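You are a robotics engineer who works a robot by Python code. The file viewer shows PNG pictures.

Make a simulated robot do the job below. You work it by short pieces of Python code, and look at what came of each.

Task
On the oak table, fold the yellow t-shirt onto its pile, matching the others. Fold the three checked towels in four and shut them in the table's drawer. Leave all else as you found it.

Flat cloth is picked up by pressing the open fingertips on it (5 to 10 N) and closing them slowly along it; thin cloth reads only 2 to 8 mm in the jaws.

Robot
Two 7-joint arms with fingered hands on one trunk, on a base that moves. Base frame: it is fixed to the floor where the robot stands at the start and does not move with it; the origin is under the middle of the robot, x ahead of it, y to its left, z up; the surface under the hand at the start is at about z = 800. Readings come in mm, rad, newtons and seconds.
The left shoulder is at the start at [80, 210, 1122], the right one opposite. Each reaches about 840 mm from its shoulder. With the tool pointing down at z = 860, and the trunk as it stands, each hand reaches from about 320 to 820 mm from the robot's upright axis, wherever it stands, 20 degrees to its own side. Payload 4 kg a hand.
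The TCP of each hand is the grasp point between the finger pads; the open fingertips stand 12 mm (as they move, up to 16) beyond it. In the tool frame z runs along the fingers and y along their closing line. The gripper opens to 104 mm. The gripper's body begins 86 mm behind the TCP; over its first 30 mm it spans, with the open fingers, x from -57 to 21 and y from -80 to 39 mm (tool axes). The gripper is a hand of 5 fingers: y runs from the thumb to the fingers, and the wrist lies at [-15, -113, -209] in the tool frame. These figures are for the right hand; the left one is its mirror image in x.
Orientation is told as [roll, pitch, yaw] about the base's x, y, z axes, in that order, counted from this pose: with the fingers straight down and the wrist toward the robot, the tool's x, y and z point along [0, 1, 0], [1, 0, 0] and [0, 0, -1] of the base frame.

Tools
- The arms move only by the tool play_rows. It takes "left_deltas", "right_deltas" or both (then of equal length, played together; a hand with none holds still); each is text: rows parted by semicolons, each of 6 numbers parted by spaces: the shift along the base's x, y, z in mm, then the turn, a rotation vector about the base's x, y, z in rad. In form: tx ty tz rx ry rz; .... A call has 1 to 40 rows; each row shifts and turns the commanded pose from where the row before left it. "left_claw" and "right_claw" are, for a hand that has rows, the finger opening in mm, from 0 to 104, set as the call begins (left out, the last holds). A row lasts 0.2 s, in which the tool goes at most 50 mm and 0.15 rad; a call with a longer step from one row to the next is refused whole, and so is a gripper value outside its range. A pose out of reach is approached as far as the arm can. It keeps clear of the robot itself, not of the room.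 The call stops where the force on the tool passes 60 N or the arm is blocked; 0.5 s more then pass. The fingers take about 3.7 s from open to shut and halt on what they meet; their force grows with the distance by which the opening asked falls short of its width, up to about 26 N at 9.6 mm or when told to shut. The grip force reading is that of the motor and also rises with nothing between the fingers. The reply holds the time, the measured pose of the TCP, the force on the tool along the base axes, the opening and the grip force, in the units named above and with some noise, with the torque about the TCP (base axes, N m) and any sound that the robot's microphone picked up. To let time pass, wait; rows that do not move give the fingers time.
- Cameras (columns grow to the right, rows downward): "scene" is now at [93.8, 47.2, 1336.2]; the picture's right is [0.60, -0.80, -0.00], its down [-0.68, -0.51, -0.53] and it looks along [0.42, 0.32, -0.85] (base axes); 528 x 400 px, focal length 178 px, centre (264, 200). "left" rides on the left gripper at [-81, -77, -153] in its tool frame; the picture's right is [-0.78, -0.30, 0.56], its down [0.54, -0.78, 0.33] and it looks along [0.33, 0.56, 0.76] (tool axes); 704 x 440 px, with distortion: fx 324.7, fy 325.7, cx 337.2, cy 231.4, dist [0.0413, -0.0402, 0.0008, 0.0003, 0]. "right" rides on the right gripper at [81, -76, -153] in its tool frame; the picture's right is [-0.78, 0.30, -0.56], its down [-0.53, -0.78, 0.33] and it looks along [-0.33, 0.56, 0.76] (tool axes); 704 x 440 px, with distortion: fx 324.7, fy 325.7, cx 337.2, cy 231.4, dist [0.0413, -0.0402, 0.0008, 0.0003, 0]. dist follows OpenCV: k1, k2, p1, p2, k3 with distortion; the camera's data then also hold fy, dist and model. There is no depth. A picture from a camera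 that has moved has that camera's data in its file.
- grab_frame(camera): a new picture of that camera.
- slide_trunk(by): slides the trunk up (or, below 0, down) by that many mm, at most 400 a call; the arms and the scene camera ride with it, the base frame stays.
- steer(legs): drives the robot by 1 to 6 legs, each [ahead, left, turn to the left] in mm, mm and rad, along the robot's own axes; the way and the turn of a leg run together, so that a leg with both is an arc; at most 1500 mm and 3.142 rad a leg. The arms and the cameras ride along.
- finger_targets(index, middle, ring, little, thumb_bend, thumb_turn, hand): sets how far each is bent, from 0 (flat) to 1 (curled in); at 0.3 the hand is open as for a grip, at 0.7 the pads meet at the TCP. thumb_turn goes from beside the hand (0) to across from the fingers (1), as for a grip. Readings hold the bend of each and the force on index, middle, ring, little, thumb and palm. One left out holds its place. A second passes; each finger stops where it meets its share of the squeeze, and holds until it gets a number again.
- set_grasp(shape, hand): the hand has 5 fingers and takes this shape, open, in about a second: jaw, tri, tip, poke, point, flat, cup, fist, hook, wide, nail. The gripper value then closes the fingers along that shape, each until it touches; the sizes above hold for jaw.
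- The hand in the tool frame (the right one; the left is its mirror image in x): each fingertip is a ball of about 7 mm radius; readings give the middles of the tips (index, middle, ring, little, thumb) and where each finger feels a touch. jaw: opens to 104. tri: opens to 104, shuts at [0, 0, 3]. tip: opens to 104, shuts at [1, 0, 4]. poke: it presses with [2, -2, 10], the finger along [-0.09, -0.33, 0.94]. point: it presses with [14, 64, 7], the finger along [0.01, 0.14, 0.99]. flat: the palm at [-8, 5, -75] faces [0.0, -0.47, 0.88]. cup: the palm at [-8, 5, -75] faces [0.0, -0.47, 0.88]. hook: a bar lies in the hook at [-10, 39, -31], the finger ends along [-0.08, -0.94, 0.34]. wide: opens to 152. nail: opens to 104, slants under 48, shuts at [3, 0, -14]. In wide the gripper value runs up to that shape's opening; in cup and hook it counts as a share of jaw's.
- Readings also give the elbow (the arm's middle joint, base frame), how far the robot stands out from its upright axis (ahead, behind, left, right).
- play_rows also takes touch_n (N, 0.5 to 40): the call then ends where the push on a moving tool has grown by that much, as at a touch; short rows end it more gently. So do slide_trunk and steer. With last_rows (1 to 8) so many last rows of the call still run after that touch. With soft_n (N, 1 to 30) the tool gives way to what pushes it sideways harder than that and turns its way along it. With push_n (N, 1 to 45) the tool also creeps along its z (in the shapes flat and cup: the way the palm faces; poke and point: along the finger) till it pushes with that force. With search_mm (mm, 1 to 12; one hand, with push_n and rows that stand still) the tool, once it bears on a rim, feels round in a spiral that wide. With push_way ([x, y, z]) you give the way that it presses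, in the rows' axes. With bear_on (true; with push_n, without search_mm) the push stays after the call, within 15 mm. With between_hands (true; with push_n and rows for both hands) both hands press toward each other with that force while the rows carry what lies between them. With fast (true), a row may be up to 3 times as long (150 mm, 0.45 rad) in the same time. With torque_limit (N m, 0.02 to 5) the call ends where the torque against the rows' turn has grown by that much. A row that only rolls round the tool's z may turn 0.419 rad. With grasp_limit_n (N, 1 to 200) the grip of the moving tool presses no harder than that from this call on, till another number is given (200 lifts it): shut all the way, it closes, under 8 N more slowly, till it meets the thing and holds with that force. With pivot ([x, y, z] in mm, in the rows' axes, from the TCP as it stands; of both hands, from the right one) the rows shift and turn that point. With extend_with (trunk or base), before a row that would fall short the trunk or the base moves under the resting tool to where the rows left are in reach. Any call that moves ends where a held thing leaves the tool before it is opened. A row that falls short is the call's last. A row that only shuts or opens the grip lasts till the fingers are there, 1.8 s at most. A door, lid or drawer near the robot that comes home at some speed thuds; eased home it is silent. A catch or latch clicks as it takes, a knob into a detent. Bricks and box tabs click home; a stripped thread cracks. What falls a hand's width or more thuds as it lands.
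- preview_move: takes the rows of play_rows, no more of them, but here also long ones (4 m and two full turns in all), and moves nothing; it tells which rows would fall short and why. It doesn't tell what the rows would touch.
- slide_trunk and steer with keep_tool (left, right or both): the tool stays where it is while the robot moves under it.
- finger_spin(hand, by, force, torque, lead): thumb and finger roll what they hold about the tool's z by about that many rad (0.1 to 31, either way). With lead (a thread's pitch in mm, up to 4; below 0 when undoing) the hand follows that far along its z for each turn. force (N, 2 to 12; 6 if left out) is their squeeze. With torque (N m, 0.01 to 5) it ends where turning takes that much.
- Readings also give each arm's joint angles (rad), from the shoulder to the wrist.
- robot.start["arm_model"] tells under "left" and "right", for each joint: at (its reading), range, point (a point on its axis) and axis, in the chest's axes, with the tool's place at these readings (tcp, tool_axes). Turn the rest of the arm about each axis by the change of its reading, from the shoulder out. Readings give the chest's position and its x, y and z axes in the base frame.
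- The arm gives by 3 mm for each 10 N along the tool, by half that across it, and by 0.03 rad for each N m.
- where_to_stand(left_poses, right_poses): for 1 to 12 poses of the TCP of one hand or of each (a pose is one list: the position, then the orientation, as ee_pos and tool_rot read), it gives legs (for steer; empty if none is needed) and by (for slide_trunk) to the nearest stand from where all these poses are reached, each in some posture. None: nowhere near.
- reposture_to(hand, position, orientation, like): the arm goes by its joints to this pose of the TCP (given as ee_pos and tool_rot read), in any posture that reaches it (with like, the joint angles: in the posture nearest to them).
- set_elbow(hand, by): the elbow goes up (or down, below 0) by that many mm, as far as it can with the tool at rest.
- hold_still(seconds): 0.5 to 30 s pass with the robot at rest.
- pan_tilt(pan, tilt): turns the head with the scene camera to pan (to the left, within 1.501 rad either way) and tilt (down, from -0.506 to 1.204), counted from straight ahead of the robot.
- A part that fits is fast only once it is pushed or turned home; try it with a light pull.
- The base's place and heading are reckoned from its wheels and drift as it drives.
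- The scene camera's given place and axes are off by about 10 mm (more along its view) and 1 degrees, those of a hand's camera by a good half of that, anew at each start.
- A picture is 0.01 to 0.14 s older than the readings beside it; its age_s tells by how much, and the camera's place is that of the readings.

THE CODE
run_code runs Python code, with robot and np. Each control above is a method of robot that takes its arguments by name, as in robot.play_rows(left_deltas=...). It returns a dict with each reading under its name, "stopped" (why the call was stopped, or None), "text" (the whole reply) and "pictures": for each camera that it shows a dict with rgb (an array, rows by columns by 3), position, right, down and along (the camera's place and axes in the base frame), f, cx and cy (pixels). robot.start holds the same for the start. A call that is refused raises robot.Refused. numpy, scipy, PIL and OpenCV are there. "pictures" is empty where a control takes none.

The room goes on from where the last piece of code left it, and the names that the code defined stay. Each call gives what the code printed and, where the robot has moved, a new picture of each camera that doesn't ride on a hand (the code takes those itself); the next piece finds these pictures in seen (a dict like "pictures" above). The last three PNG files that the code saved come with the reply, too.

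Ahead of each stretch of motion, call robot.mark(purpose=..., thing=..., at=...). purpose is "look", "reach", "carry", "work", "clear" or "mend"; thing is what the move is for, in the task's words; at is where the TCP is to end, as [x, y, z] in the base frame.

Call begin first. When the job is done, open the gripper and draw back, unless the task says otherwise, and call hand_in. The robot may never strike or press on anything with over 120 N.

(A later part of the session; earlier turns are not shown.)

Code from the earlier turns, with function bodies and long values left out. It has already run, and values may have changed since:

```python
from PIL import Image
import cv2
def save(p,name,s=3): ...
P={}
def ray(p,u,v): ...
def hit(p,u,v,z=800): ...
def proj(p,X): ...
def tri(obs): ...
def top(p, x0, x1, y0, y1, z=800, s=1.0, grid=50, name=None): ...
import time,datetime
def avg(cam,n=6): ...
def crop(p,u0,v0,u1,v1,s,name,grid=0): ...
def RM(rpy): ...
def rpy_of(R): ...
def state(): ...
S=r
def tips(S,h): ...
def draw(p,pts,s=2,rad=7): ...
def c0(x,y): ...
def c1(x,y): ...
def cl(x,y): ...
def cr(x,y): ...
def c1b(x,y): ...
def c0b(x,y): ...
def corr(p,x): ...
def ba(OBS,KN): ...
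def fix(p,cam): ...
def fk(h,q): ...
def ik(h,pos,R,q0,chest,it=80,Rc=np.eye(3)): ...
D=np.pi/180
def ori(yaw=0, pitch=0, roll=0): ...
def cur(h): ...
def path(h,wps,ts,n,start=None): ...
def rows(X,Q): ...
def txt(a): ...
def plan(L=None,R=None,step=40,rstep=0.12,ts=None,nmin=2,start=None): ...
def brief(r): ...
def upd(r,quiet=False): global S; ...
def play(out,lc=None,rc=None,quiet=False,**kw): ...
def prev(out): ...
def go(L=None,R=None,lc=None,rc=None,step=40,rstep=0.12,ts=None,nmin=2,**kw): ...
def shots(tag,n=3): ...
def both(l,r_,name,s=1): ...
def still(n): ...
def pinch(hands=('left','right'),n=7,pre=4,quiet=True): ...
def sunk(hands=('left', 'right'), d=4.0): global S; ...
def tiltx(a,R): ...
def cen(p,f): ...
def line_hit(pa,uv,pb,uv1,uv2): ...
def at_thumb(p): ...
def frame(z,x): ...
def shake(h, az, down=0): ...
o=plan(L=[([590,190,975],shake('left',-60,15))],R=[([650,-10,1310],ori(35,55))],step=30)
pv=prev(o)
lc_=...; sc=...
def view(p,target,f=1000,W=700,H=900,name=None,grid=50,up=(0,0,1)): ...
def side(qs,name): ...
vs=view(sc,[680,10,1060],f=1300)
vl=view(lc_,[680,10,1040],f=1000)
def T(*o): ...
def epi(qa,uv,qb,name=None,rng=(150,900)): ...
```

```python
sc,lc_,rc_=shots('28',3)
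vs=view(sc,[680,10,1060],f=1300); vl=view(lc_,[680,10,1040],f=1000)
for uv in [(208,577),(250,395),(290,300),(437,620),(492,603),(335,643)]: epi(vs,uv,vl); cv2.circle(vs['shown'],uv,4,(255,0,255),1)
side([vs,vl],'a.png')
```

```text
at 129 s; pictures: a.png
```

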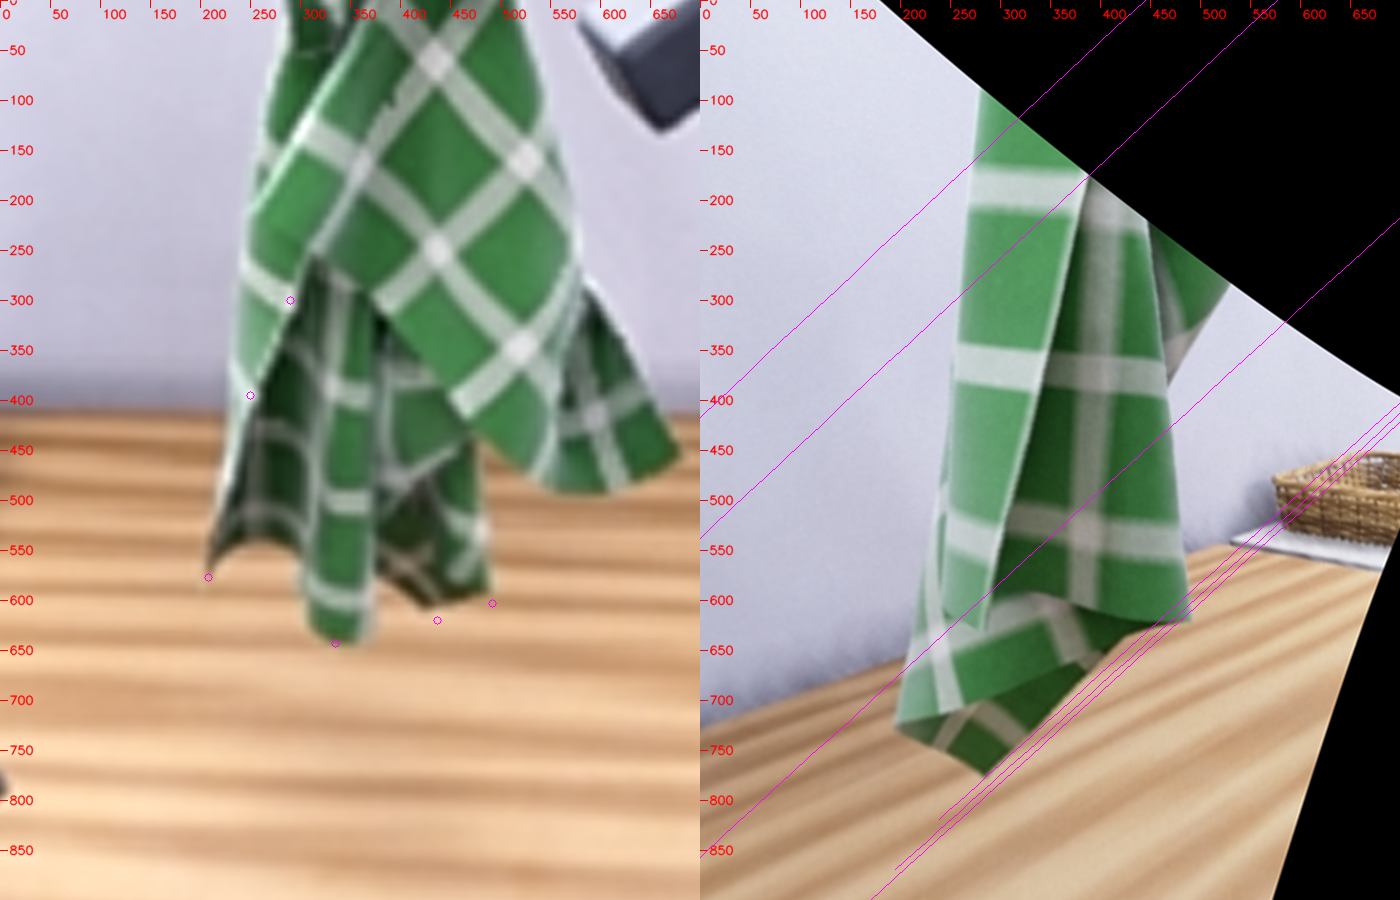

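```python
T((vs,208,583),(vl,285,630)); T((vs,250,395),(vl,385,180)); T((vs,224,485),(vl,341,372))
RA=shake('left',-18,0); G=np.array([662,74,1022.])
robot.mark(purpose='reach',thing='green checked towel',at=list(G))
o=plan(L=[([585,135,1010],shake('left',-35,5)),(G-RA[:,2]*55,RA)],step=25); pv=prev(o)
if 'every row is in reach' in pv['text']:
    play(o,lc=44)
    sc,lc_,rc_=shots('29',3)
    vs=view(sc,G,f=1800); vl=view(lc_,G,f=900)
    for q in (vs,vl): cv2.circle(q['shown'],tuple(proj(q,G).astype(int)),5,(255,0,255),1)
    side([vs,vl],'a.png')
```

```text
[ 649.    76.2 1001.6] [2.1, 2.1]
[ 633.1   50.  1124. ] [0.1, 0.1]
[ 637.4   63.8 1072.8] [0.5, 0.5]
preview 8 rows: every row is in reach
left fingertips at the last pose, as now bent (base frame): [[626.0, 131.0, 1028.0], [626.0, 131.0, 1011.0], [624.0, 132.0, 994.0], [611.0, 136.0, 980.0], [599.0, 50.0, 1022.0]]
t=132.4 stopped=None
 l: p=[609.5, 91.6, 1021.4] rot=[-1.569, 0.0, 1.258] F=[-1.2, -0.9, 0.5] w=44.0 g=0.0 ff=[0.0, 0.1, 0.0, 0.1, 0.0, 0.0] elb=[91.0, 115.0, 929.0]
 r: p=[650.5, -12.2, 1309.7] rot=[0.0, -0.958, 0.609] F=[-0.8, -0.1, -2.6] w=0.0 g=25.8 ff=[0.1, 0.1, 0.1, 0.0, 0.1, 0.0] elb=[414.0, -303.0, 1079.0]
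 base=[76.1, 3.1, 0.001] chest=[81.6, 5.1, 1204.4]
at 133 s; pictures: scene, a.png
```

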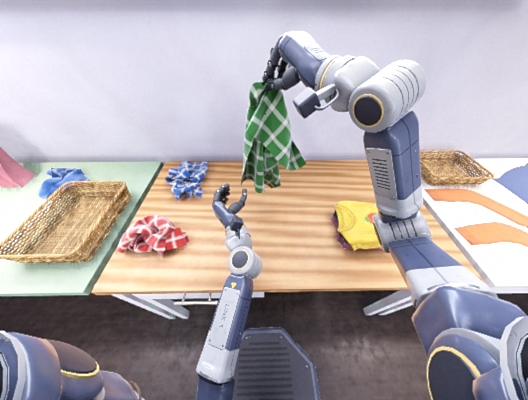

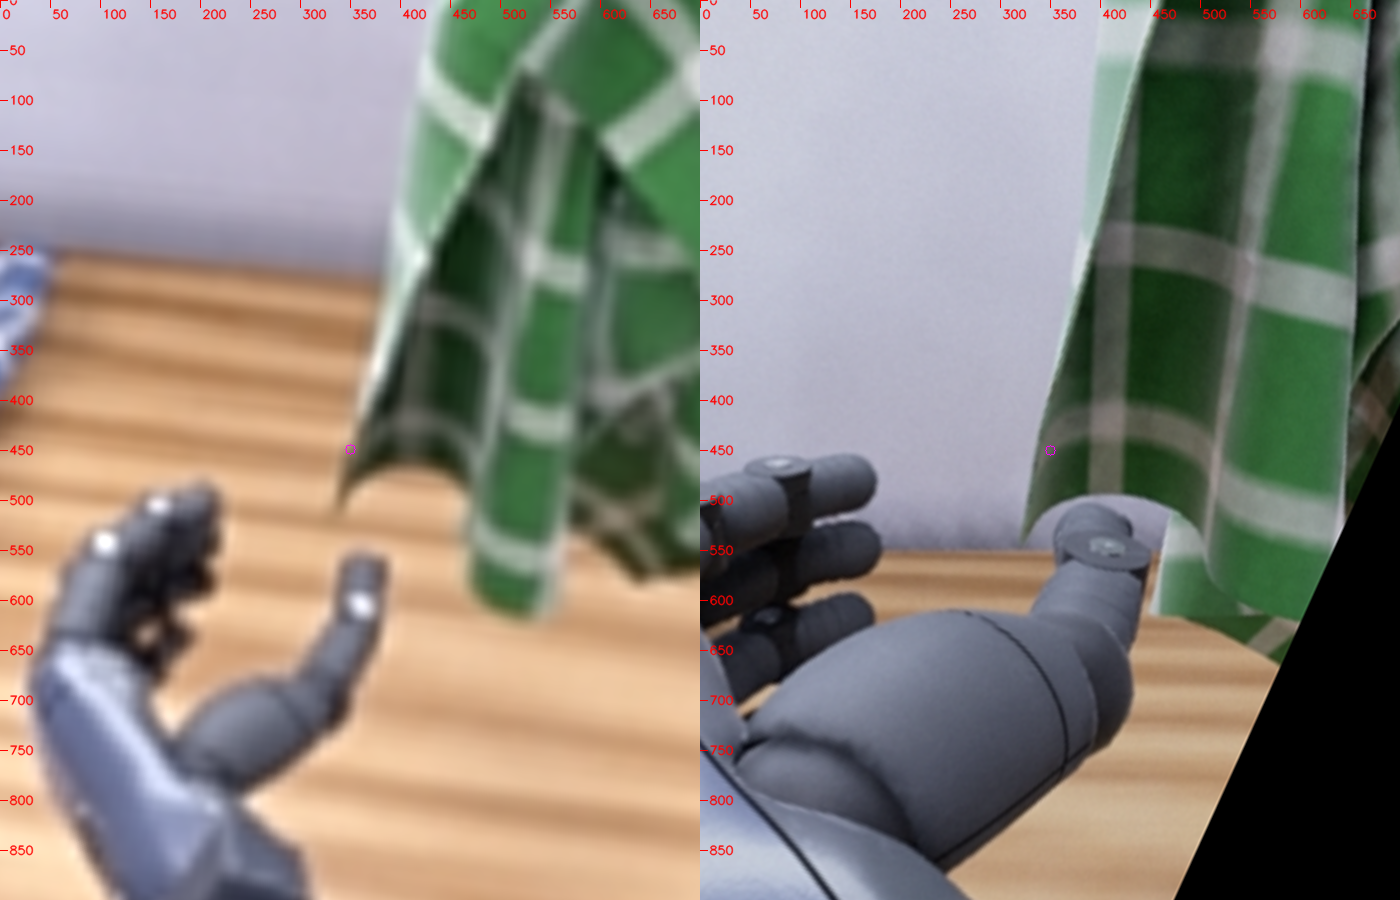

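```python
vl28=view(fix(P['l28'],'l'),[680,10,1040],f=1000)
A=T((vs,338,515),(vl,323,543),(vl28,285,630))
G=A+np.array([11,-3,23]); print(G)
go(L=[(G,RA)],step=15)
r=upd(robot.play_rows(left_deltas=still(2),left_claw=0),True)
sc,lc_,rc_=shots('30',2)
vs=view(sc,G,f=1800); vl=view(lc_,G,f=900); side([vs,vl],'a.png')
```

```text
[ 647.3   78.1 1001.9] [2.9, 2.7, 1.8]
[ 658.274   75.086 1024.922]
t=133.8 stopped=None
 l: p=[658.8, 74.7, 1024.7] rot=[-1.571, 0.002, 1.258] F=[-1.3, -0.9, -1.3] w=44.0 g=0.1 ff=[0.0, 0.0, 0.0, 0.0, 0.0, 0.0] elb=[133.0, 74.0, 941.0]
 r: p=[650.6, -12.4, 1309.7] rot=[0.0, -0.958, 0.609] F=[-1.3, 0.5, -3.0] w=0.0 g=26.4 ff=[0.0, 0.0, 0.0, 0.0, 0.0, 0.0] elb=[414.0, -303.0, 1079.0]
 base=[76.0, 3.1, 0.001] chest=[81.9, 4.8, 1204.4]
at 137 s; pictures: scene, a.png
```

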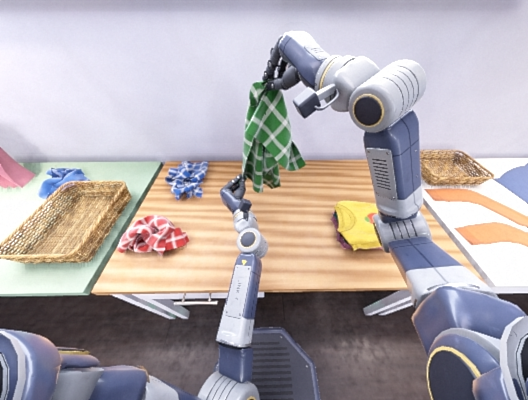

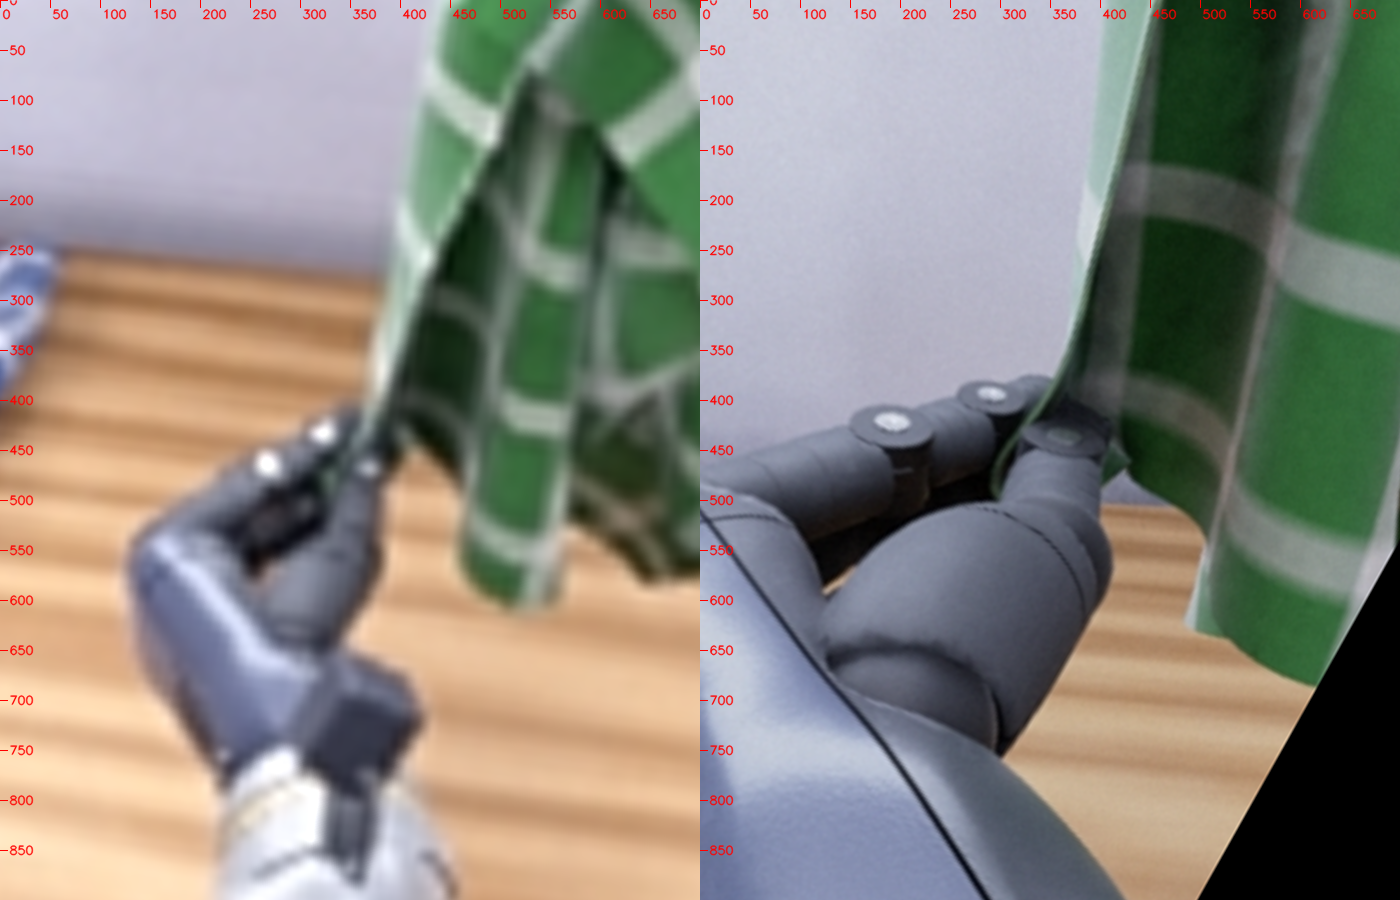

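```python
robot.mark(purpose='work',thing='green checked towel',at=[660,70,1340])
o=plan(L=[([660,140,1180],ori(-15,60,-35)),([660,70,1340],ori(-10,55))],R=[([660,-70,1230],ori(35,55)),([650,-110,1130],ori(35,55))],step=30); pv=prev(o)
if 'every row is in reach' in pv['text']:
    play(o)
    sc,lc_,rc_=shots('31',1); crop(sc,170,20,370,240,5,'b.png',10)
    robot.mark(purpose='reach',thing='green checked towel',at=[560,-170,1000])
    upd(robot.play_rows(right_deltas=still(1),right_claw=50),True)
    o=plan(R=[([610,-170,1110],ori(40,55)),([560,-170,1000],shake('right',50,5))],step=30); pv=prev(o)
    if 'every row is in reach' in pv['text']: play(o)
    sc,lc_,rc_=shots('32',3)
    vs=view(sc,[670,40,1050],f=1000); vr=view(rc_,[670,40,1020],f=700); side([vs,vr],'a.png')
```

```text
preview 22 rows: left hand would fall short: row 9, 10, 11, 12, 13, 14, 21 (row 9: joint 1 at its end (1 is at the shoulder); short by 15.0 mm and 0.122 rad; another posture of the arm reaches the last pose; with extend_with the robot looks for a place from which the rows are in reach)
left fingertips at the last pose, as now bent (base frame): [[663.0, 62.0, 1341.0], [665.0, 79.0, 1338.0], [665.0, 98.0, 1341.0], [659.0, 114.0, 1349.0], [660.0, 68.0, 1334.0]]
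right fingertips at the last pose, as now bent (base frame): [[652.0, -99.0, 1132.0], [662.0, -114.0, 1133.0], [665.0, -132.0, 1129.0], [667.0, -149.0, 1138.0], [648.0, -109.0, 1121.0]]
at 137 s; pictures: scene
```

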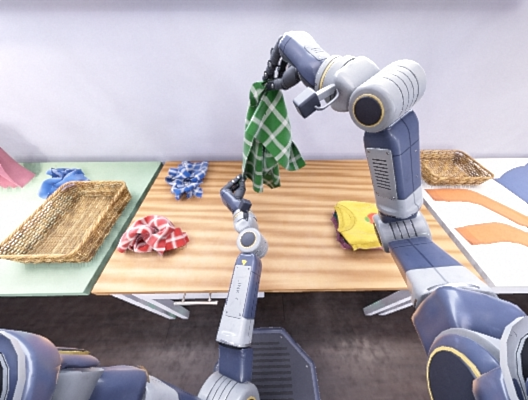

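```python
print(S['left_joint angles'],S['right_joint angles'])
R_=[([660,-70,1230],ori(35,55)),([650,-110,1130],ori(35,55))]
for L_ in ([([720,130,1180],ori(-25,55,-35)),([700,70,1340],ori(-20,55))],
           [([700,160,1150],ori(-40,50,-30)),([680,70,1340],ori(-25,55))],
           [([740,180,1150],ori(-10,60,-40)),([700,70,1340],ori(-15,55))]):
    o=plan(L=L_,R=R_,step=30); t=robot.preview_move(left_deltas=txt(o['left']),right_deltas=txt(o['right']))['text']; print(len(o['left']),t.split('\n')[0])
print(rpy_of(cur('left')[1]), cur('left')[1], ori(-15,60,-35), ori(-15,60,35))
```

```text
[1.525, -0.51, -1.773, 1.66, -1.775, -0.538, 2.794] [0.335, 1.196, -0.562, 1.831, 0.681, -1.068, 0.293]
23 left hand would fall short: row 7, 8, 9, 10, 11, 12, 13, 14, 15 (row 7: joint 1 at its end (1 is at the shoulder); short by 13.0 mm and 0.122 rad; another posture of the arm reaches the last pose; with extend_with the robot looks for a place from which the rows are in reach)
27 left hand would fall short: row 7, 8, 9, 10, 11, 12, 13, 14, 15, 16, 17, 18 (row 7: joint 1 at its end (1 is at the shoulder); short by 5.0 mm and 0.052 rad; another posture of the arm reaches the last pose; with extend_with the robot looks for a place from which the rows are in reach)
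25 left hand would fall short: row 6, 7, 8, 9, 10, 11, 12, 13, 14, 15 (row 6: joint 1, 7 at its end (1 is at the shoulder); short by 16.0 mm and 0.105 rad; another posture of the arm reaches the last pose; with extend_with the robot looks for a place from which the rows are in reach)
[-1.571  0.     1.258] [[ 0.     0.308  0.951]
 [-0.     0.951 -0.308]
 [-1.     0.     0.   ]] [[ 0.692  0.483  0.537]
 [ 0.663 -0.129 -0.738]
 [-0.287  0.866 -0.41 ]] [[-0.268  0.483  0.834]
 [ 0.92  -0.129  0.37 ]
 [ 0.287  0.866 -0.41 ]]
at 137 s; pictures: scene
```

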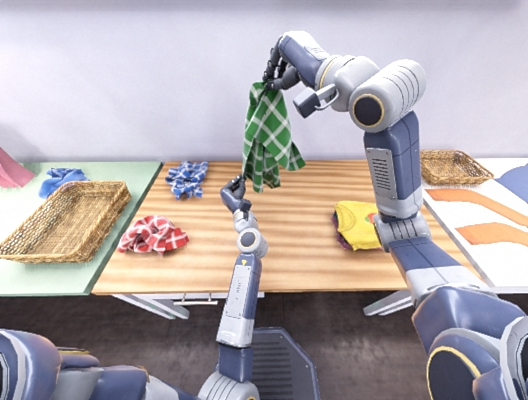

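```python
def chest(): return np.array(S['chest position']),np.array(S['chest axes']).T
def jpath(h,q1,n=10):
    c,Rc=chest(); q0=np.array(S[h+'_joint angles'])
    for t in np.linspace(0,1,n+1):
        p,R,pts,_=fk(h,q0+(q1-q0)*t); print(round(t,1),(Rc@p+c).round(),(Rc@R)[:,2].round(2),'elb',(Rc@pts[3]+c).round())
c,Rc=chest()
q,e,er,pts=ik('left',[670,130,1230],ori(-20,55),[0.5,1.0,-0.8,1.8,0.3,-1.0,0.5],c,Rc=Rc); print(q,e,er,pts[3])
jpath('left',q)
```

```text
[ 0.669  0.967 -0.776  1.971  0.497 -0.921  0.377] 0.22697461706765368 0.0008231209428819388 [ 337.394  374.049 1022.751]
0.0 [ 657.   74. 1025.] [ 0.95 -0.31 -0.  ] elb [133.  73. 941.]
0.1 [650. 112. 975.] [ 0.94 -0.29 -0.17] elb [126. 114. 923.]
0.2 [648. 153. 944.] [ 0.91 -0.26 -0.32] elb [126. 156. 912.]
0.3 [650. 192. 932.] [ 0.87 -0.22 -0.44] elb [134. 199. 906.]
0.4 [658. 224. 938.] [ 0.83 -0.2  -0.52] elb [149. 241. 905.]
0.5 [670. 244. 960.] [ 0.79 -0.18 -0.58] elb [170. 279. 911.]
0.6 [684. 250. 997.] [ 0.77 -0.17 -0.62] elb [198. 312. 923.]
0.7 [ 695.  241. 1045.] [ 0.75 -0.18 -0.64] elb [230. 339. 940.]
0.8 [ 700.  216. 1102.] [ 0.74 -0.2  -0.64] elb [265. 358. 963.]
0.9 [ 693.  178. 1165.] [ 0.75 -0.23 -0.62] elb [302. 370. 991.]
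1.0 [ 670.  130. 1230.] [ 0.77 -0.28 -0.57] elb [ 337.  374. 1023.]
at 137 s; pictures: none, as the robot has not moved
```

```python
R_=[([660,-20,1240],ori(35,55)),([660,-70,1180],ori(35,55)),([650,-110,1130],ori(35,55))]
C=[[([640,150,1040],shake('left',-55,25)),([660,160,1180],ori(-45,45,-10)),([660,70,1340],ori(-25,55))],
   [([680,130,1040],ori(-40,35,-35)),([690,150,1170],ori(-45,35,0)),([660,70,1340],ori(-30,55))],
   [([660,120,1050],ori(-55,40,-20)),([660,110,1180],ori(-55,45,0)),([660,70,1340],ori(-35,55))],
   [([660,100,1080],shake('left',-65,0)),([660,100,1200],ori(-55,55,-15)),([660,70,1340],ori(-35,55))]]
for L_ in C:
    o=plan(L=L_,R=R_,step=30); t=robot.preview_move(left_deltas=txt(o['left']),right_deltas=txt(o['right']))['text']; print(len(o['left']),t.split('\n')[0])
```

```text
27 left hand would fall short: row 7, 8, 9, 10, 11, 12, 13, 14, 15, 16, 17, 18, 19 (row 7: joint 1 at its end (1 is at the shoulder); short by 9.0 mm and 0.122 rad; another posture of the arm reaches the last pose; with extend_with the robot looks for a place from which the rows are in reach)
35 left hand would fall short: row 10, 11, 12, 13, 14, 15, 16, 17, 18, 19, 20, 22, 23, 24, 25 (row 10: joint 1 at its end (1 is at the shoulder); short by 3.0 mm and 0.087 rad; another posture of the arm reaches the last pose; with extend_with the robot looks for a place from which the rows are in reach)
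38 left hand would fall short: row 11, 12, 13, 14, 15, 16, 17, 18, 19, 20, 21, 22, 23 (row 11: joint 1 at its end (1 is at the shoulder); short by 3.0 mm and 0.052 rad; another posture of the arm reaches the last pose; with extend_with the robot looks for a place from which the rows are in reach)
27 left hand would fall short: row 7, 8, 9, 10, 11, 12, 13, 14, 15, 16, 17, 18, 19, 20 (row 7: joint 1 at its end (1 is at the shoulder); short by 7.0 mm and 0.087 rad; another posture of the arm reaches the last pose; with extend_with the robot looks for a place from which the rows are in reach)
at 137 s; pictures: scene
```

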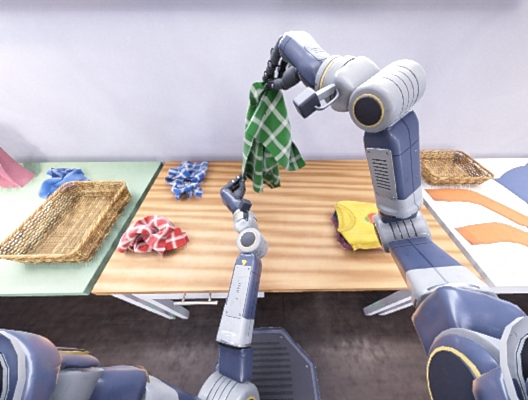

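```python
q0=np.array(S['left_joint angles']); rng=np.random.default_rng(0); res=[]
RT=np.array([655,-50,1150.])
for k in range(160):
    pos=np.array([rng.uniform(620,720),rng.uniform(60,140),rng.uniform(1200,1340)]); a=(rng.uniform(-40,-10),rng.uniform(45,65),rng.uniform(-30,0))
    q,e,er,pts=ik('left',pos,ori(*a),[rng.uniform(0.3,1.3),1.0,rng.uniform(-1.6,-0.4),1.8,0.3,-1.0,0.5],c,Rc=Rc)
    if e>1 or er>0.01: continue
    ps=np.array([Rc@fk('left',q0+(q-q0)*t)[0]+c for t in np.linspace(0,1,13)])
    res.append((np.linalg.norm(np.diff(ps,axis=0),axis=1).sum()/np.linalg.norm(ps[-1]-ps[0]),np.linalg.norm(ps-RT,axis=1).max(),ps[:,2].min(),pos.round(),np.round(a),q.round(2),pts[3].round()))
res.sort(key=lambda t:t[0])
for t in res[:6]: print(t)
```

```text
(np.float64(1.9776191844860502), np.float64(285.7093621405812), np.float64(980.6789076719558), array([ 621.,   99., 1226.]), array([-11.,  63.,  -1.]), array([ 0.63,  0.86, -1.01,  2.19, -0.1 , -1.02,  0.76]), array([ 327.,  359., 1001.]))
(np.float64(1.996241552159684), np.float64(287.344013127499), np.float64(950.3182242216049), array([ 628.,  112., 1238.]), array([-19.,  64., -26.]), array([ 1.12,  1.23, -1.27,  1.93,  1.28, -0.16,  0.25]), array([ 264.,  475., 1099.]))
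(np.float64(2.0232319046098923), np.float64(308.16196525202645), np.float64(967.5489325285787), array([ 632.,  125., 1248.]), array([-19.,  65.,  -9.]), array([ 0.98,  1.04, -1.06,  2.07,  0.51, -0.56,  0.65]), array([ 286.,  435., 1045.]))
(np.float64(2.0862843326876335), np.float64(323.12862387356546), np.float64(960.5445655370486), array([ 654.,  126., 1263.]), array([-16.,  63.,  -3.]), array([ 0.79,  1.07, -0.95,  2.04,  0.31, -0.79,  0.71]), array([ 327.,  409., 1050.]))
(np.float64(2.0923153693727357), np.float64(320.76452729448374), np.float64(955.511473938058), array([ 638.,   98., 1282.]), array([-17.,  64., -13.]), array([ 0.8 ,  1.11, -0.92,  2.02,  0.55, -0.69,  0.66]), array([ 330.,  415., 1060.]))
(np.float64(2.111069810631767), np.float64(318.2606327825236), np.float64(948.102273599493), array([ 627.,  127., 1253.]), array([-30.,  65.,  -7.]), array([ 1.04,  1.08, -1.04,  1.99,  1.05, -0.44,  0.21]), array([ 275.,  447., 1054.]))
at 137 s; pictures: none, as the robot has not moved
```

```python
robot.mark(purpose='clear',thing='green checked towel',at=[660,-190,1090])
go(R=[([690,-90,1110],ori(35,55))],step=35,quiet=True)
upd(robot.play_rows(right_deltas=still(1),right_claw=50),True)
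o=plan(R=[([680,-180,1075],ori(45,60,25))],step=30); prev(o); play(o)
def best_q(h,pos,R,seed=None,out=0.0):
    c,Rc=chest()
    s_=np.array(seed if seed is not None else [0.6,1.0,-0.8,1.8,0.3,-1.0,0.5])
    q,e,er,pts=ik(h,pos,R,s_,c,Rc=Rc); print('q',q.round(2),round(e,1),round(er,3),'elb',pts[3].round()); return q
pos=[760,80,1340]; R=ori(-15,58); q=best_q('left',pos,R); jpath('left',q,6)
robot.mark(purpose='work',thing='green checked towel',at=pos)
upd(robot.reposture_to(hand='left',position=pos,orientation=list(rpy_of(R)),like=list(q)))
print(S['left_joint angles'],S['right_joint angles'])
time.sleep(1.5)
sc,lc_,rc_=shots('32',3)
vs=view(sc,[770,50,1050],f=1100); vr=view(rc_,[770,50,1020],f=600); side([vs,vr],'a.png')
```

```text
preview 6 rows: every row is in reach
right fingertips at the last pose, as now bent (base frame): [[687.0, -163.0, 1102.0], [703.0, -169.0, 1098.0], [717.0, -179.0, 1097.0], [727.0, -194.0, 1101.0], [670.0, -189.0, 1044.0]]
t=142.7 stopped=None
 l: p=[658.4, 74.7, 1024.5] rot=[-1.569, 0.0, 1.258] F=[-0.9, -0.3, -0.8] w=0.0 g=26.1 ff=[0.1, 0.0, 0.0, 0.0, 0.1, 0.0] elb=[133.0, 74.0, 940.0]
 r: p=[679.5, -179.8, 1074.5] rot=[0.438, -1.052, 0.787] F=[1.6, -0.3, -1.1] w=50.5 g=0.0 ff=[0.0, 0.1, 0.1, 0.0, 0.0, 0.0] elb=[312.0, -351.0, 990.0]
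 base=[76.0, 3.1, 0.001] chest=[81.7, 4.3, 1204.1]
q [ 0.34  1.37 -0.7   1.52  0.35 -0.93  0.54] 0.0 0.0 elb [ 428.  324. 1129.]
0.0 [ 657.   74. 1026.] [ 0.95 -0.31  0.  ] elb [133.  72. 940.]
0.2 [649. 128. 919.] [ 0.9  -0.29 -0.34] elb [126. 162. 910.]
0.3 [668. 205. 887.] [ 0.81 -0.18 -0.55] elb [154. 251. 906.]
0.5 [715. 259. 930.] [ 0.76 -0.07 -0.65] elb [214. 321. 929.]
0.7 [ 769.  258. 1033.] [ 0.75 -0.02 -0.66] elb [292. 358. 977.]
0.8 [ 797.  192. 1177.] [ 0.78 -0.07 -0.62] elb [ 369.  358. 1045.]
1.0 [ 760.   80. 1340.] [ 0.82 -0.22 -0.53] elb [ 428.  324. 1129.]
Traceback (most recent call last):
  File "code51", line 12, in <module>
    upd(robot.reposture_to(hand='left',position=pos,orientation=list(rpy_of(R)),like=list(q)))
        ~~~~~~~~~~~~~~~~~~^^^^^^^^^^^^^^^^^^^^^^^^^^^^^^^^^^^^^^^^^^^^^^^^^^^^^^^^^^^^^^^^^^^
Refused: it found no way there; nothing moved
at 143 s; pictures: scene
```

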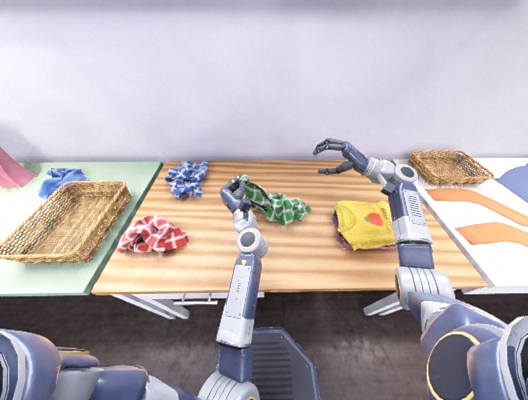

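```python
t=res[0]; pos=list(t[3]); R=ori(*t[4]); q=t[5]
try:
    upd(robot.reposture_to(hand='left',position=pos,orientation=list(rpy_of(R)),like=list(q)))
    o=plan(L=[([760,80,1340],ori(-15,58))],step=35); pv=prev(o)
    if 'every row is in reach' in pv['text']: play(o)
    print(S['left_joint angles'],S['right_joint angles'])
    time.sleep(1.5)
    sc,lc_,rc_=shots('32',3)
    vs=view(sc,[770,50,1050],f=1100); vr=view(rc_,[770,50,1020],f=600); side([vs,vr],'a.png')
except robot.Refused as e: print(e)
```

```text
it found no way there; nothing moved
at 143 s; pictures: scene
```

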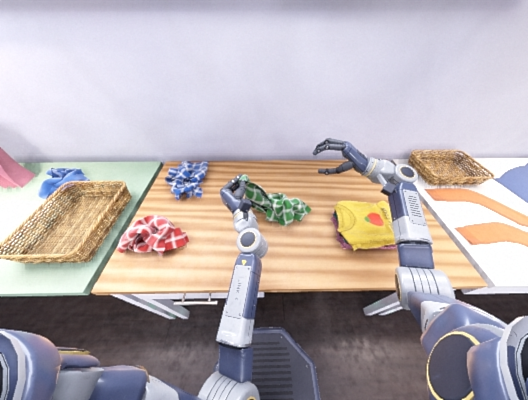

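```python
E=([760,80,1340],ori(-15,58))
C=[[([600,190,1000],shake('left',-60,15)),([600,250,1030],ori(-35,30)),E],
   [([620,220,1020],shake('left',-55,15)),([640,260,1090],ori(-35,45,-10)),E],
   [([620,280,1020],ori(-20,60,-40)),([660,260,1130],ori(-25,50,0)),E],
   [([590,200,1030],ori(-30,55,-40)),([620,220,1110],ori(-35,45,0)),E],
   [([600,170,1020],shake('left',-75,10)),([620,170,1100],ori(-60,45,-10)),E],
   [([660,330,1030],ori(-10,70,-55)),([700,280,1150],ori(-15,55,-10)),E],
  ]
for L_ in C:
    o=plan(L=L_,step=40,rstep=0.14); t=robot.preview_move(left_deltas=txt(o['left']))['text']; print(len(o['left']),t.split('\n')[0])
```

```text
36 every row is in reach
30 every row is in reach
27 left hand would fall short: row 5, 6, 7, 8, 9, 10, 11, 12, 13 (row 5: joint 7 at its end (1 is at the shoulder); short by 16.0 mm and 0.087 rad; another posture of the arm reaches the last pose; with extend_with the robot looks for a place from which the rows are in reach)
29 left hand would fall short: row 6, 7, 8, 9, 10, 11, 12, 13, 14 (row 6: joint 7 at its end (1 is at the shoulder); short by 14.0 mm and 0.14 rad; another posture of the arm reaches the last pose; with extend_with the robot looks for a place from which the rows are in reach)
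31 every row is in reach
27 left hand would fall short: row 5, 6, 7, 8, 9, 10, 11, 12, 13 (row 5: joint 7 at its end (1 is at the shoulder); short by 35.0 mm and 0.14 rad; another posture of the arm reaches the last pose; with extend_with the robot looks for a place from which the rows are in reach)
at 143 s; pictures: scene
```

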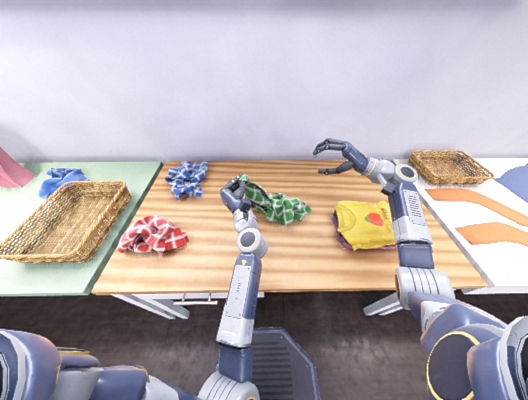

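```python
robot.mark(purpose='work',thing='green checked towel',at=[760,80,1340])
play(plan(L=C[1],step=40,rstep=0.14))
print(S['left_joint angles'],S['right_joint angles'])
time.sleep(1.5)
sc,lc_,rc_=shots('32',3)
vs=view(sc,[770,50,1050],f=1100); vr=view(rc_,[770,50,1020],f=600); side([vs,vr],'a.png')
```

```text
t=149.3 stopped=None
 l: p=[759.7, 80.2, 1341.1] rot=[0.004, -1.012, -0.267] F=[-2.7, -0.1, -1.6] w=0.0 g=26.0 ff=[0.0, 0.1, 0.0, 0.1, 0.1, 0.2] elb=[432.0, 300.0, 1111.0]
 r: p=[680.4, -179.5, 1074.6] rot=[0.436, -1.049, 0.787] F=[0.8, -1.0, 0.6] w=50.5 g=0.1 ff=[0.0, 0.1, 0.0, 0.0, 0.0, 0.0] elb=[312.0, -351.0, 990.0]
 base=[76.0, 3.1, 0.001] chest=[82.8, 5.0, 1203.9]
[0.257, 1.314, -0.572, 1.525, 0.311, -0.972, 0.421] [0.719, 0.836, -0.578, 1.051, 2.115, -1.319, -1.185]
at 151 s; pictures: scene, a.png
```

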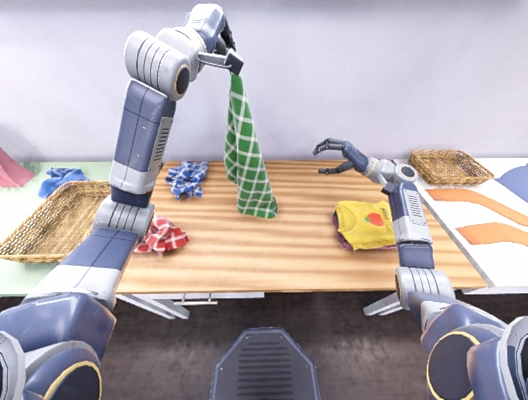

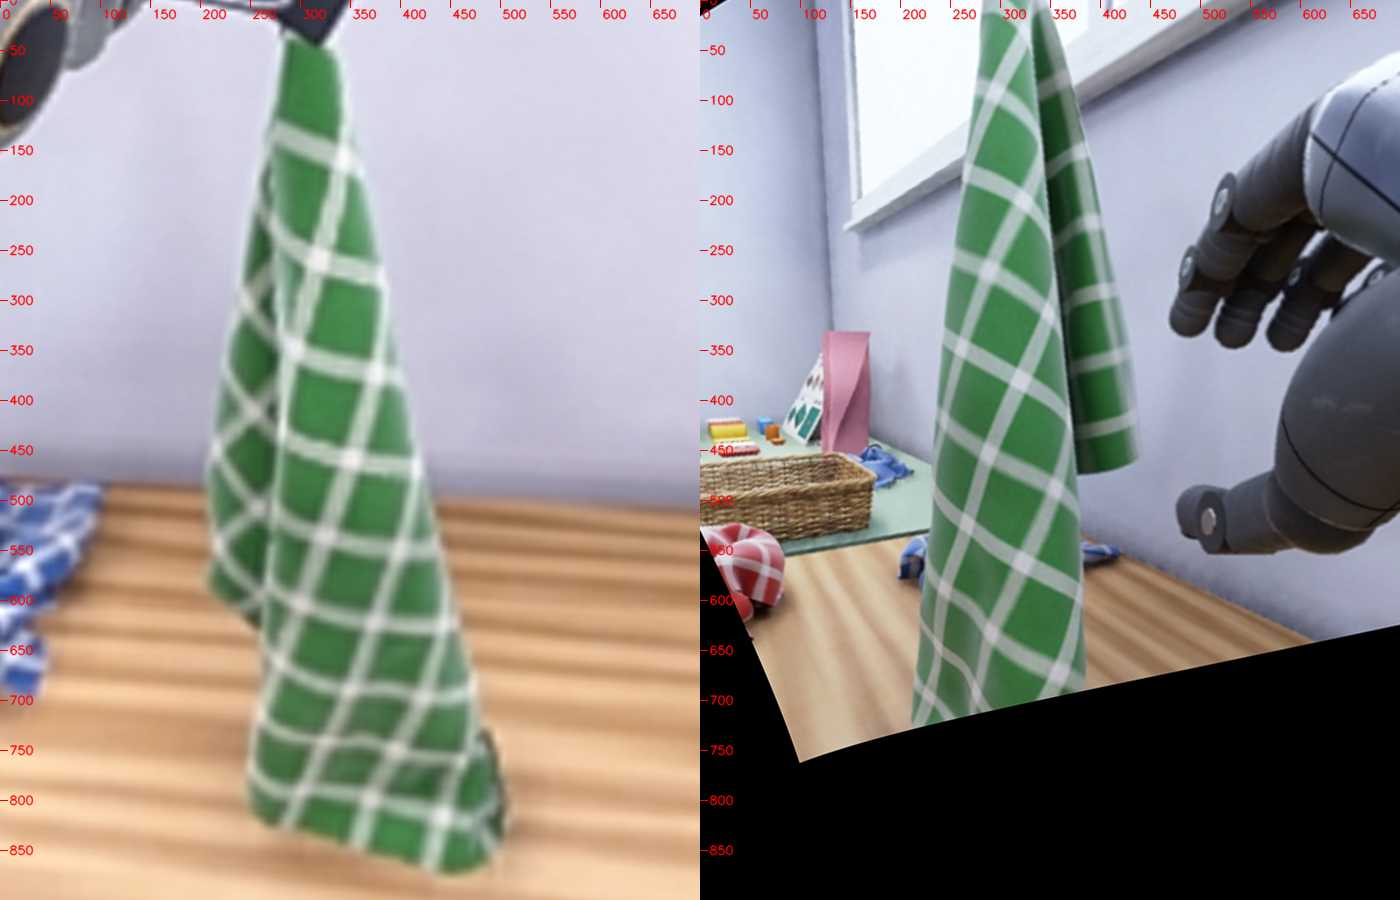

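```python
robot.mark(purpose='work',thing='green checked towel',at=[720,70,1380])
o=plan(L=[([720,70,1380],ori(-80,55))],step=30,rstep=0.1); pv=prev(o)
if 'every row is in reach' in pv['text']: play(o)
time.sleep(1.5)
sc,lc_,rc_=shots('33',3)
vs=view(sc,[730,40,1080],f=1100); vr=view(rc_,[730,40,1050],f=600); side([vs,vr],'a.png'); Image.fromarray(lc_['rgb']).save('b.png')
```

```text
preview 13 rows: every row is in reach
left fingertips at the last pose, as now bent (base frame): [[714.0, 62.0, 1381.0], [730.0, 69.0, 1377.0], [748.0, 75.0, 1379.0], [761.0, 87.0, 1388.0], [717.0, 70.0, 1374.0]]
t=154.5 stopped=None
 l: p=[720.9, 70.3, 1380.1] rot=[0.005, -0.96, -1.405] F=[-0.4, 0.0, -2.0] w=0.0 g=25.9 ff=[0.0, 0.0, 0.0, 0.0, 0.1, 0.1] elb=[449.0, 286.0, 1231.0]
 r: p=[680.4, -179.2, 1074.5] rot=[0.436, -1.049, 0.785] F=[0.7, -1.2, 0.7] w=50.5 g=0.0 ff=[0.1, 0.0, 0.0, 0.0, 0.0, 0.1] elb=[311.0, -351.0, 990.0]
 base=[76.0, 3.1, 0.001] chest=[83.1, 5.2, 1203.9]
at 156 s; pictures: scene, a.png, b.png
```

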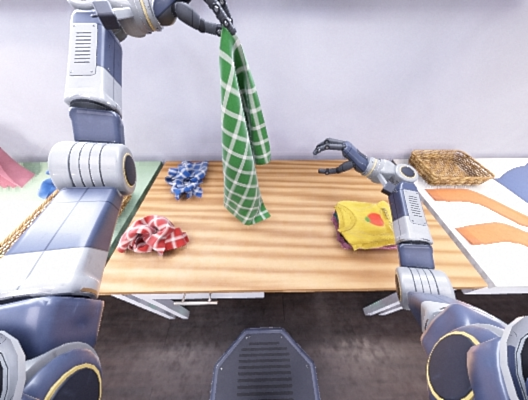

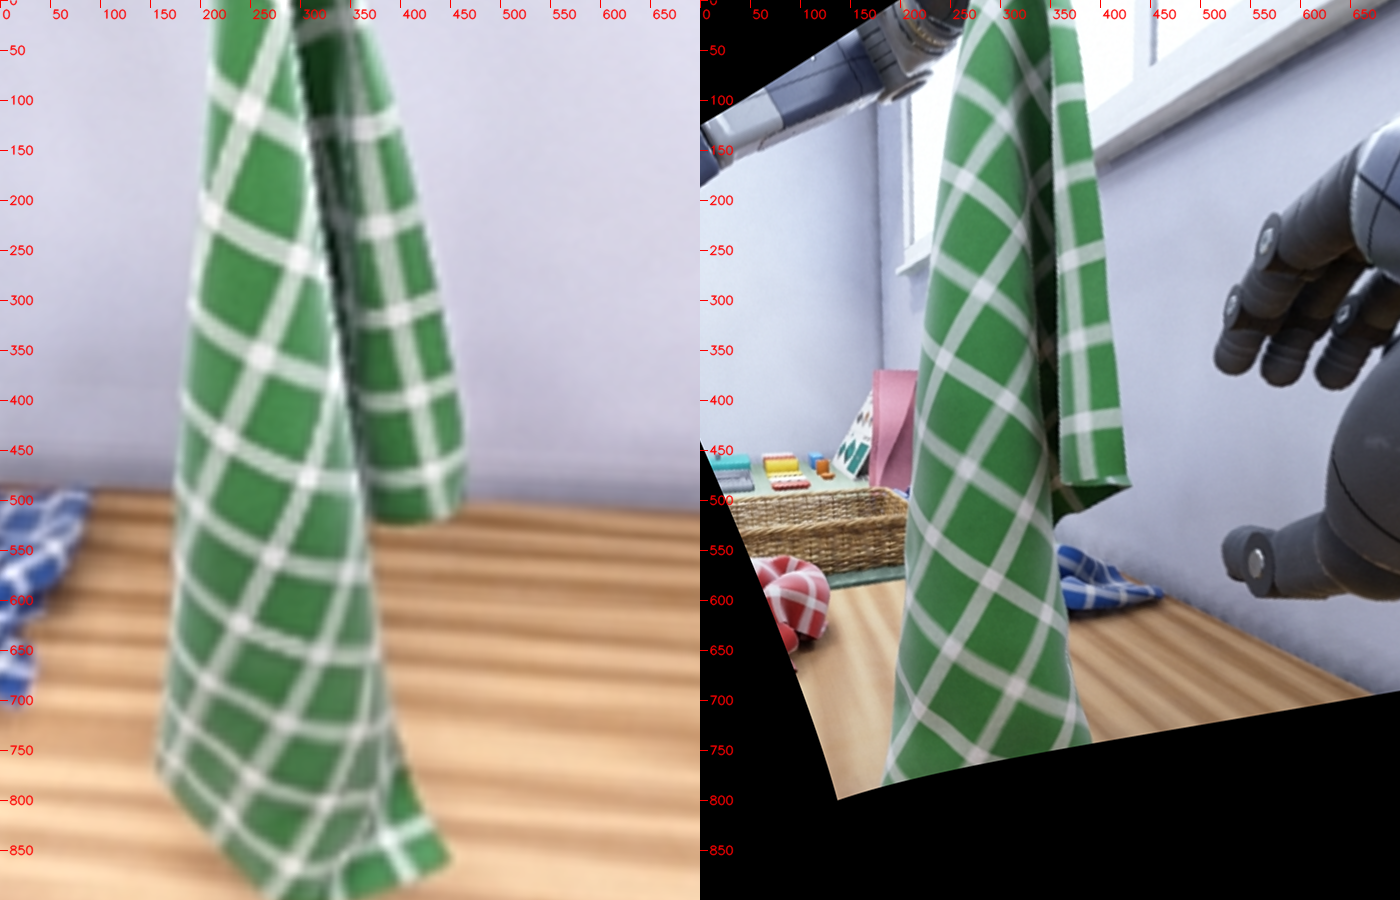

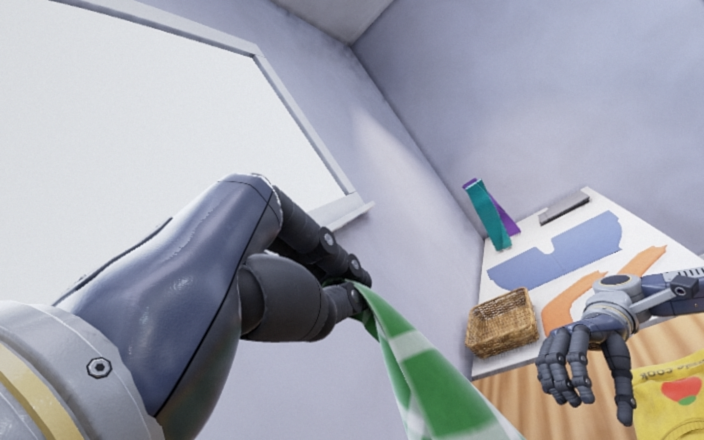

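```python
X=T((vs,462,497),(vr,432,486))
vs=view(sc,X+[0,20,30],f=3000); vr=view(rc_,X+[0,20,30],f=1900); side([vs,vr],'a.png')
```

```text
[ 748.7  -26.5 1035.2] [1.0, 1.0]
at 156 s; pictures: a.png
```

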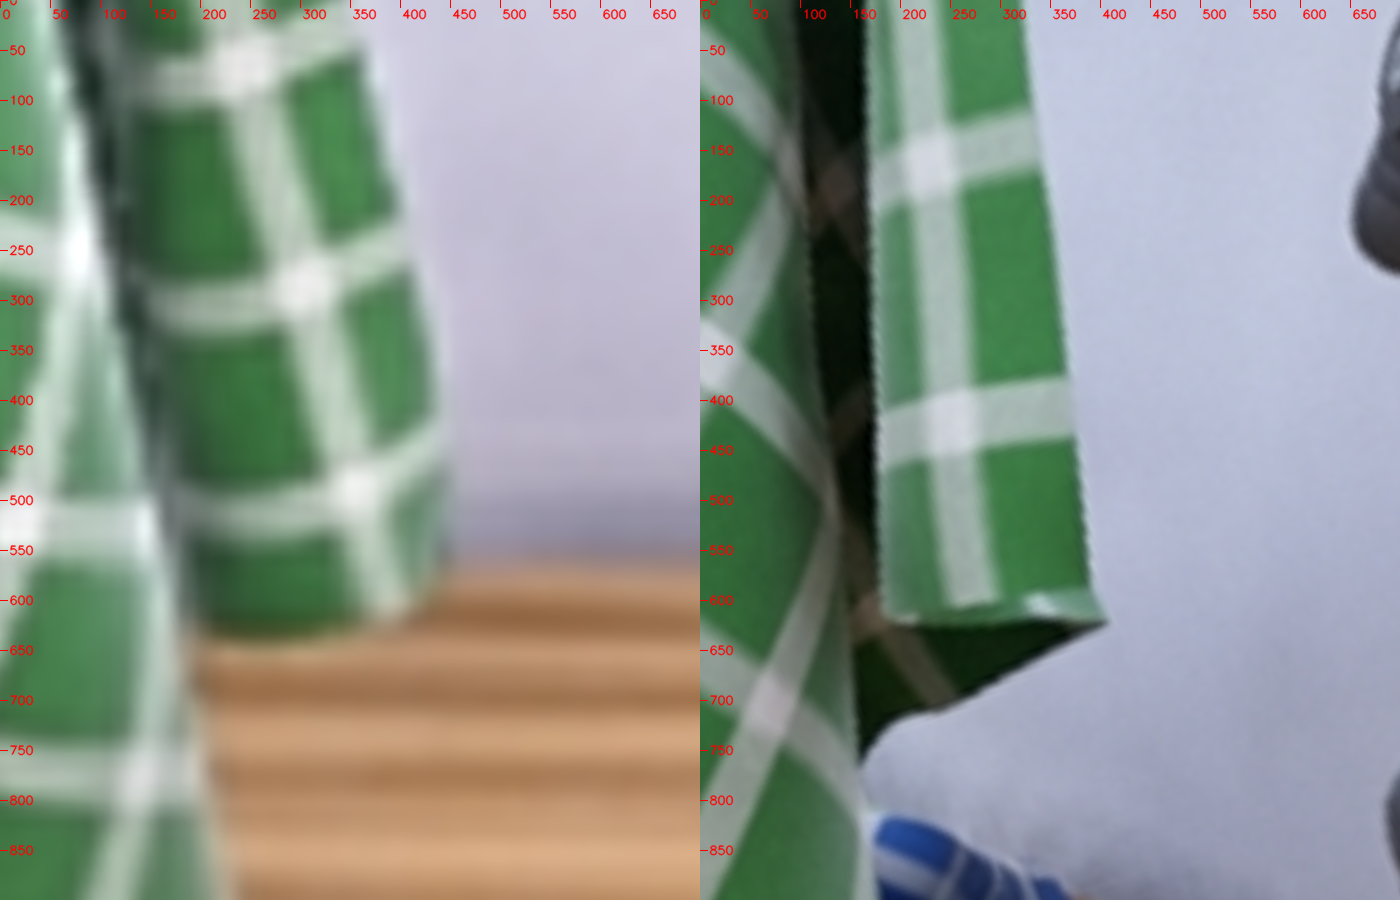

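```python
a1=T((vs,355,492),(vr,252,425)); a2=T((vs,388,618),(vr,275,603)); a3=T((vs,442,435),(vr,370,405)); a4=T((vs,445,560),(vr,390,592)); a5=T((vs,300,288),(vr,228,172)); a6=T((vs,405,235),(vr,335,140))
T((vs,447,520),(vr,408,622))
```

```text
[ 725.8   -7.2 1070.5] [0.5, 0.5]
[ 725.8  -14.5 1037.9] [1.0, 1.0]
[ 739.6  -26.  1075. ] [0.1, 0.1]
[ 742.6  -27.5 1040.5] [0.6, 0.6]
[ 728.3    4.1 1118.1] [0.2, 0.2]
[ 738.6  -17.2 1123.6] [0.9, 0.9]
[ 751.1  -27.1 1038.7] [5.0, 5.0]
at 156 s; pictures: none, as the robot has not moved
```

```python
RB=shake('right',105,0); G=np.array([732,-17,1062.])
robot.mark(purpose='reach',thing='green checked towel',at=list(G))
W1=[(G-RB[:,2]*60,RB),(G,RB)]
o=plan(R=W1+[([750,-130,1220],ori(50,60,35)),([760,-150,1400],ori(15,55))],step=40,rstep=0.14); pv=prev(o)
if 'every row is in reach' in pv['text']:
    go(R=W1[:1],rc=38,step=30)
    sc,lc_,rc_=shots('34',2)
    vs=view(sc,G,f=2500); vr=view(rc_,G,f=900)
    for q in (vs,vr): cv2.circle(q['shown'],tuple(proj(q,G).astype(int)),5,(255,0,255),1)
    side([vs,vr],'a.png')
```

```text
preview 34 rows: every row is in reach
right fingertips at the last pose, as now bent (base frame): [[779.0, -139.0, 1424.0], [784.0, -156.0, 1424.0], [785.0, -173.0, 1427.0], [781.0, -189.0, 1435.0], [744.0, -155.0, 1371.0]]
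t=159.5 stopped=None
 l: p=[721.4, 71.1, 1379.5] rot=[0.002, -0.96, -1.4] F=[-0.4, 0.0, -2.1] w=0.0 g=26.5 ff=[0.0, 0.0, 0.0, 0.0, 0.0, 0.0] elb=[449.0, 286.0, 1230.0]
 r: p=[747.4, -75.8, 1062.5] rot=[1.576, -0.003, 0.258] F=[0.7, 1.7, -0.6] w=36.5 g=0.1 ff=[0.0, 0.0, 0.0, 0.0, 0.0, 0.0] elb=[387.0, -316.0, 1042.0]
 base=[76.0, 3.1, 0.001] chest=[83.4, 5.6, 1203.7]
at 160 s; pictures: scene, a.png
```

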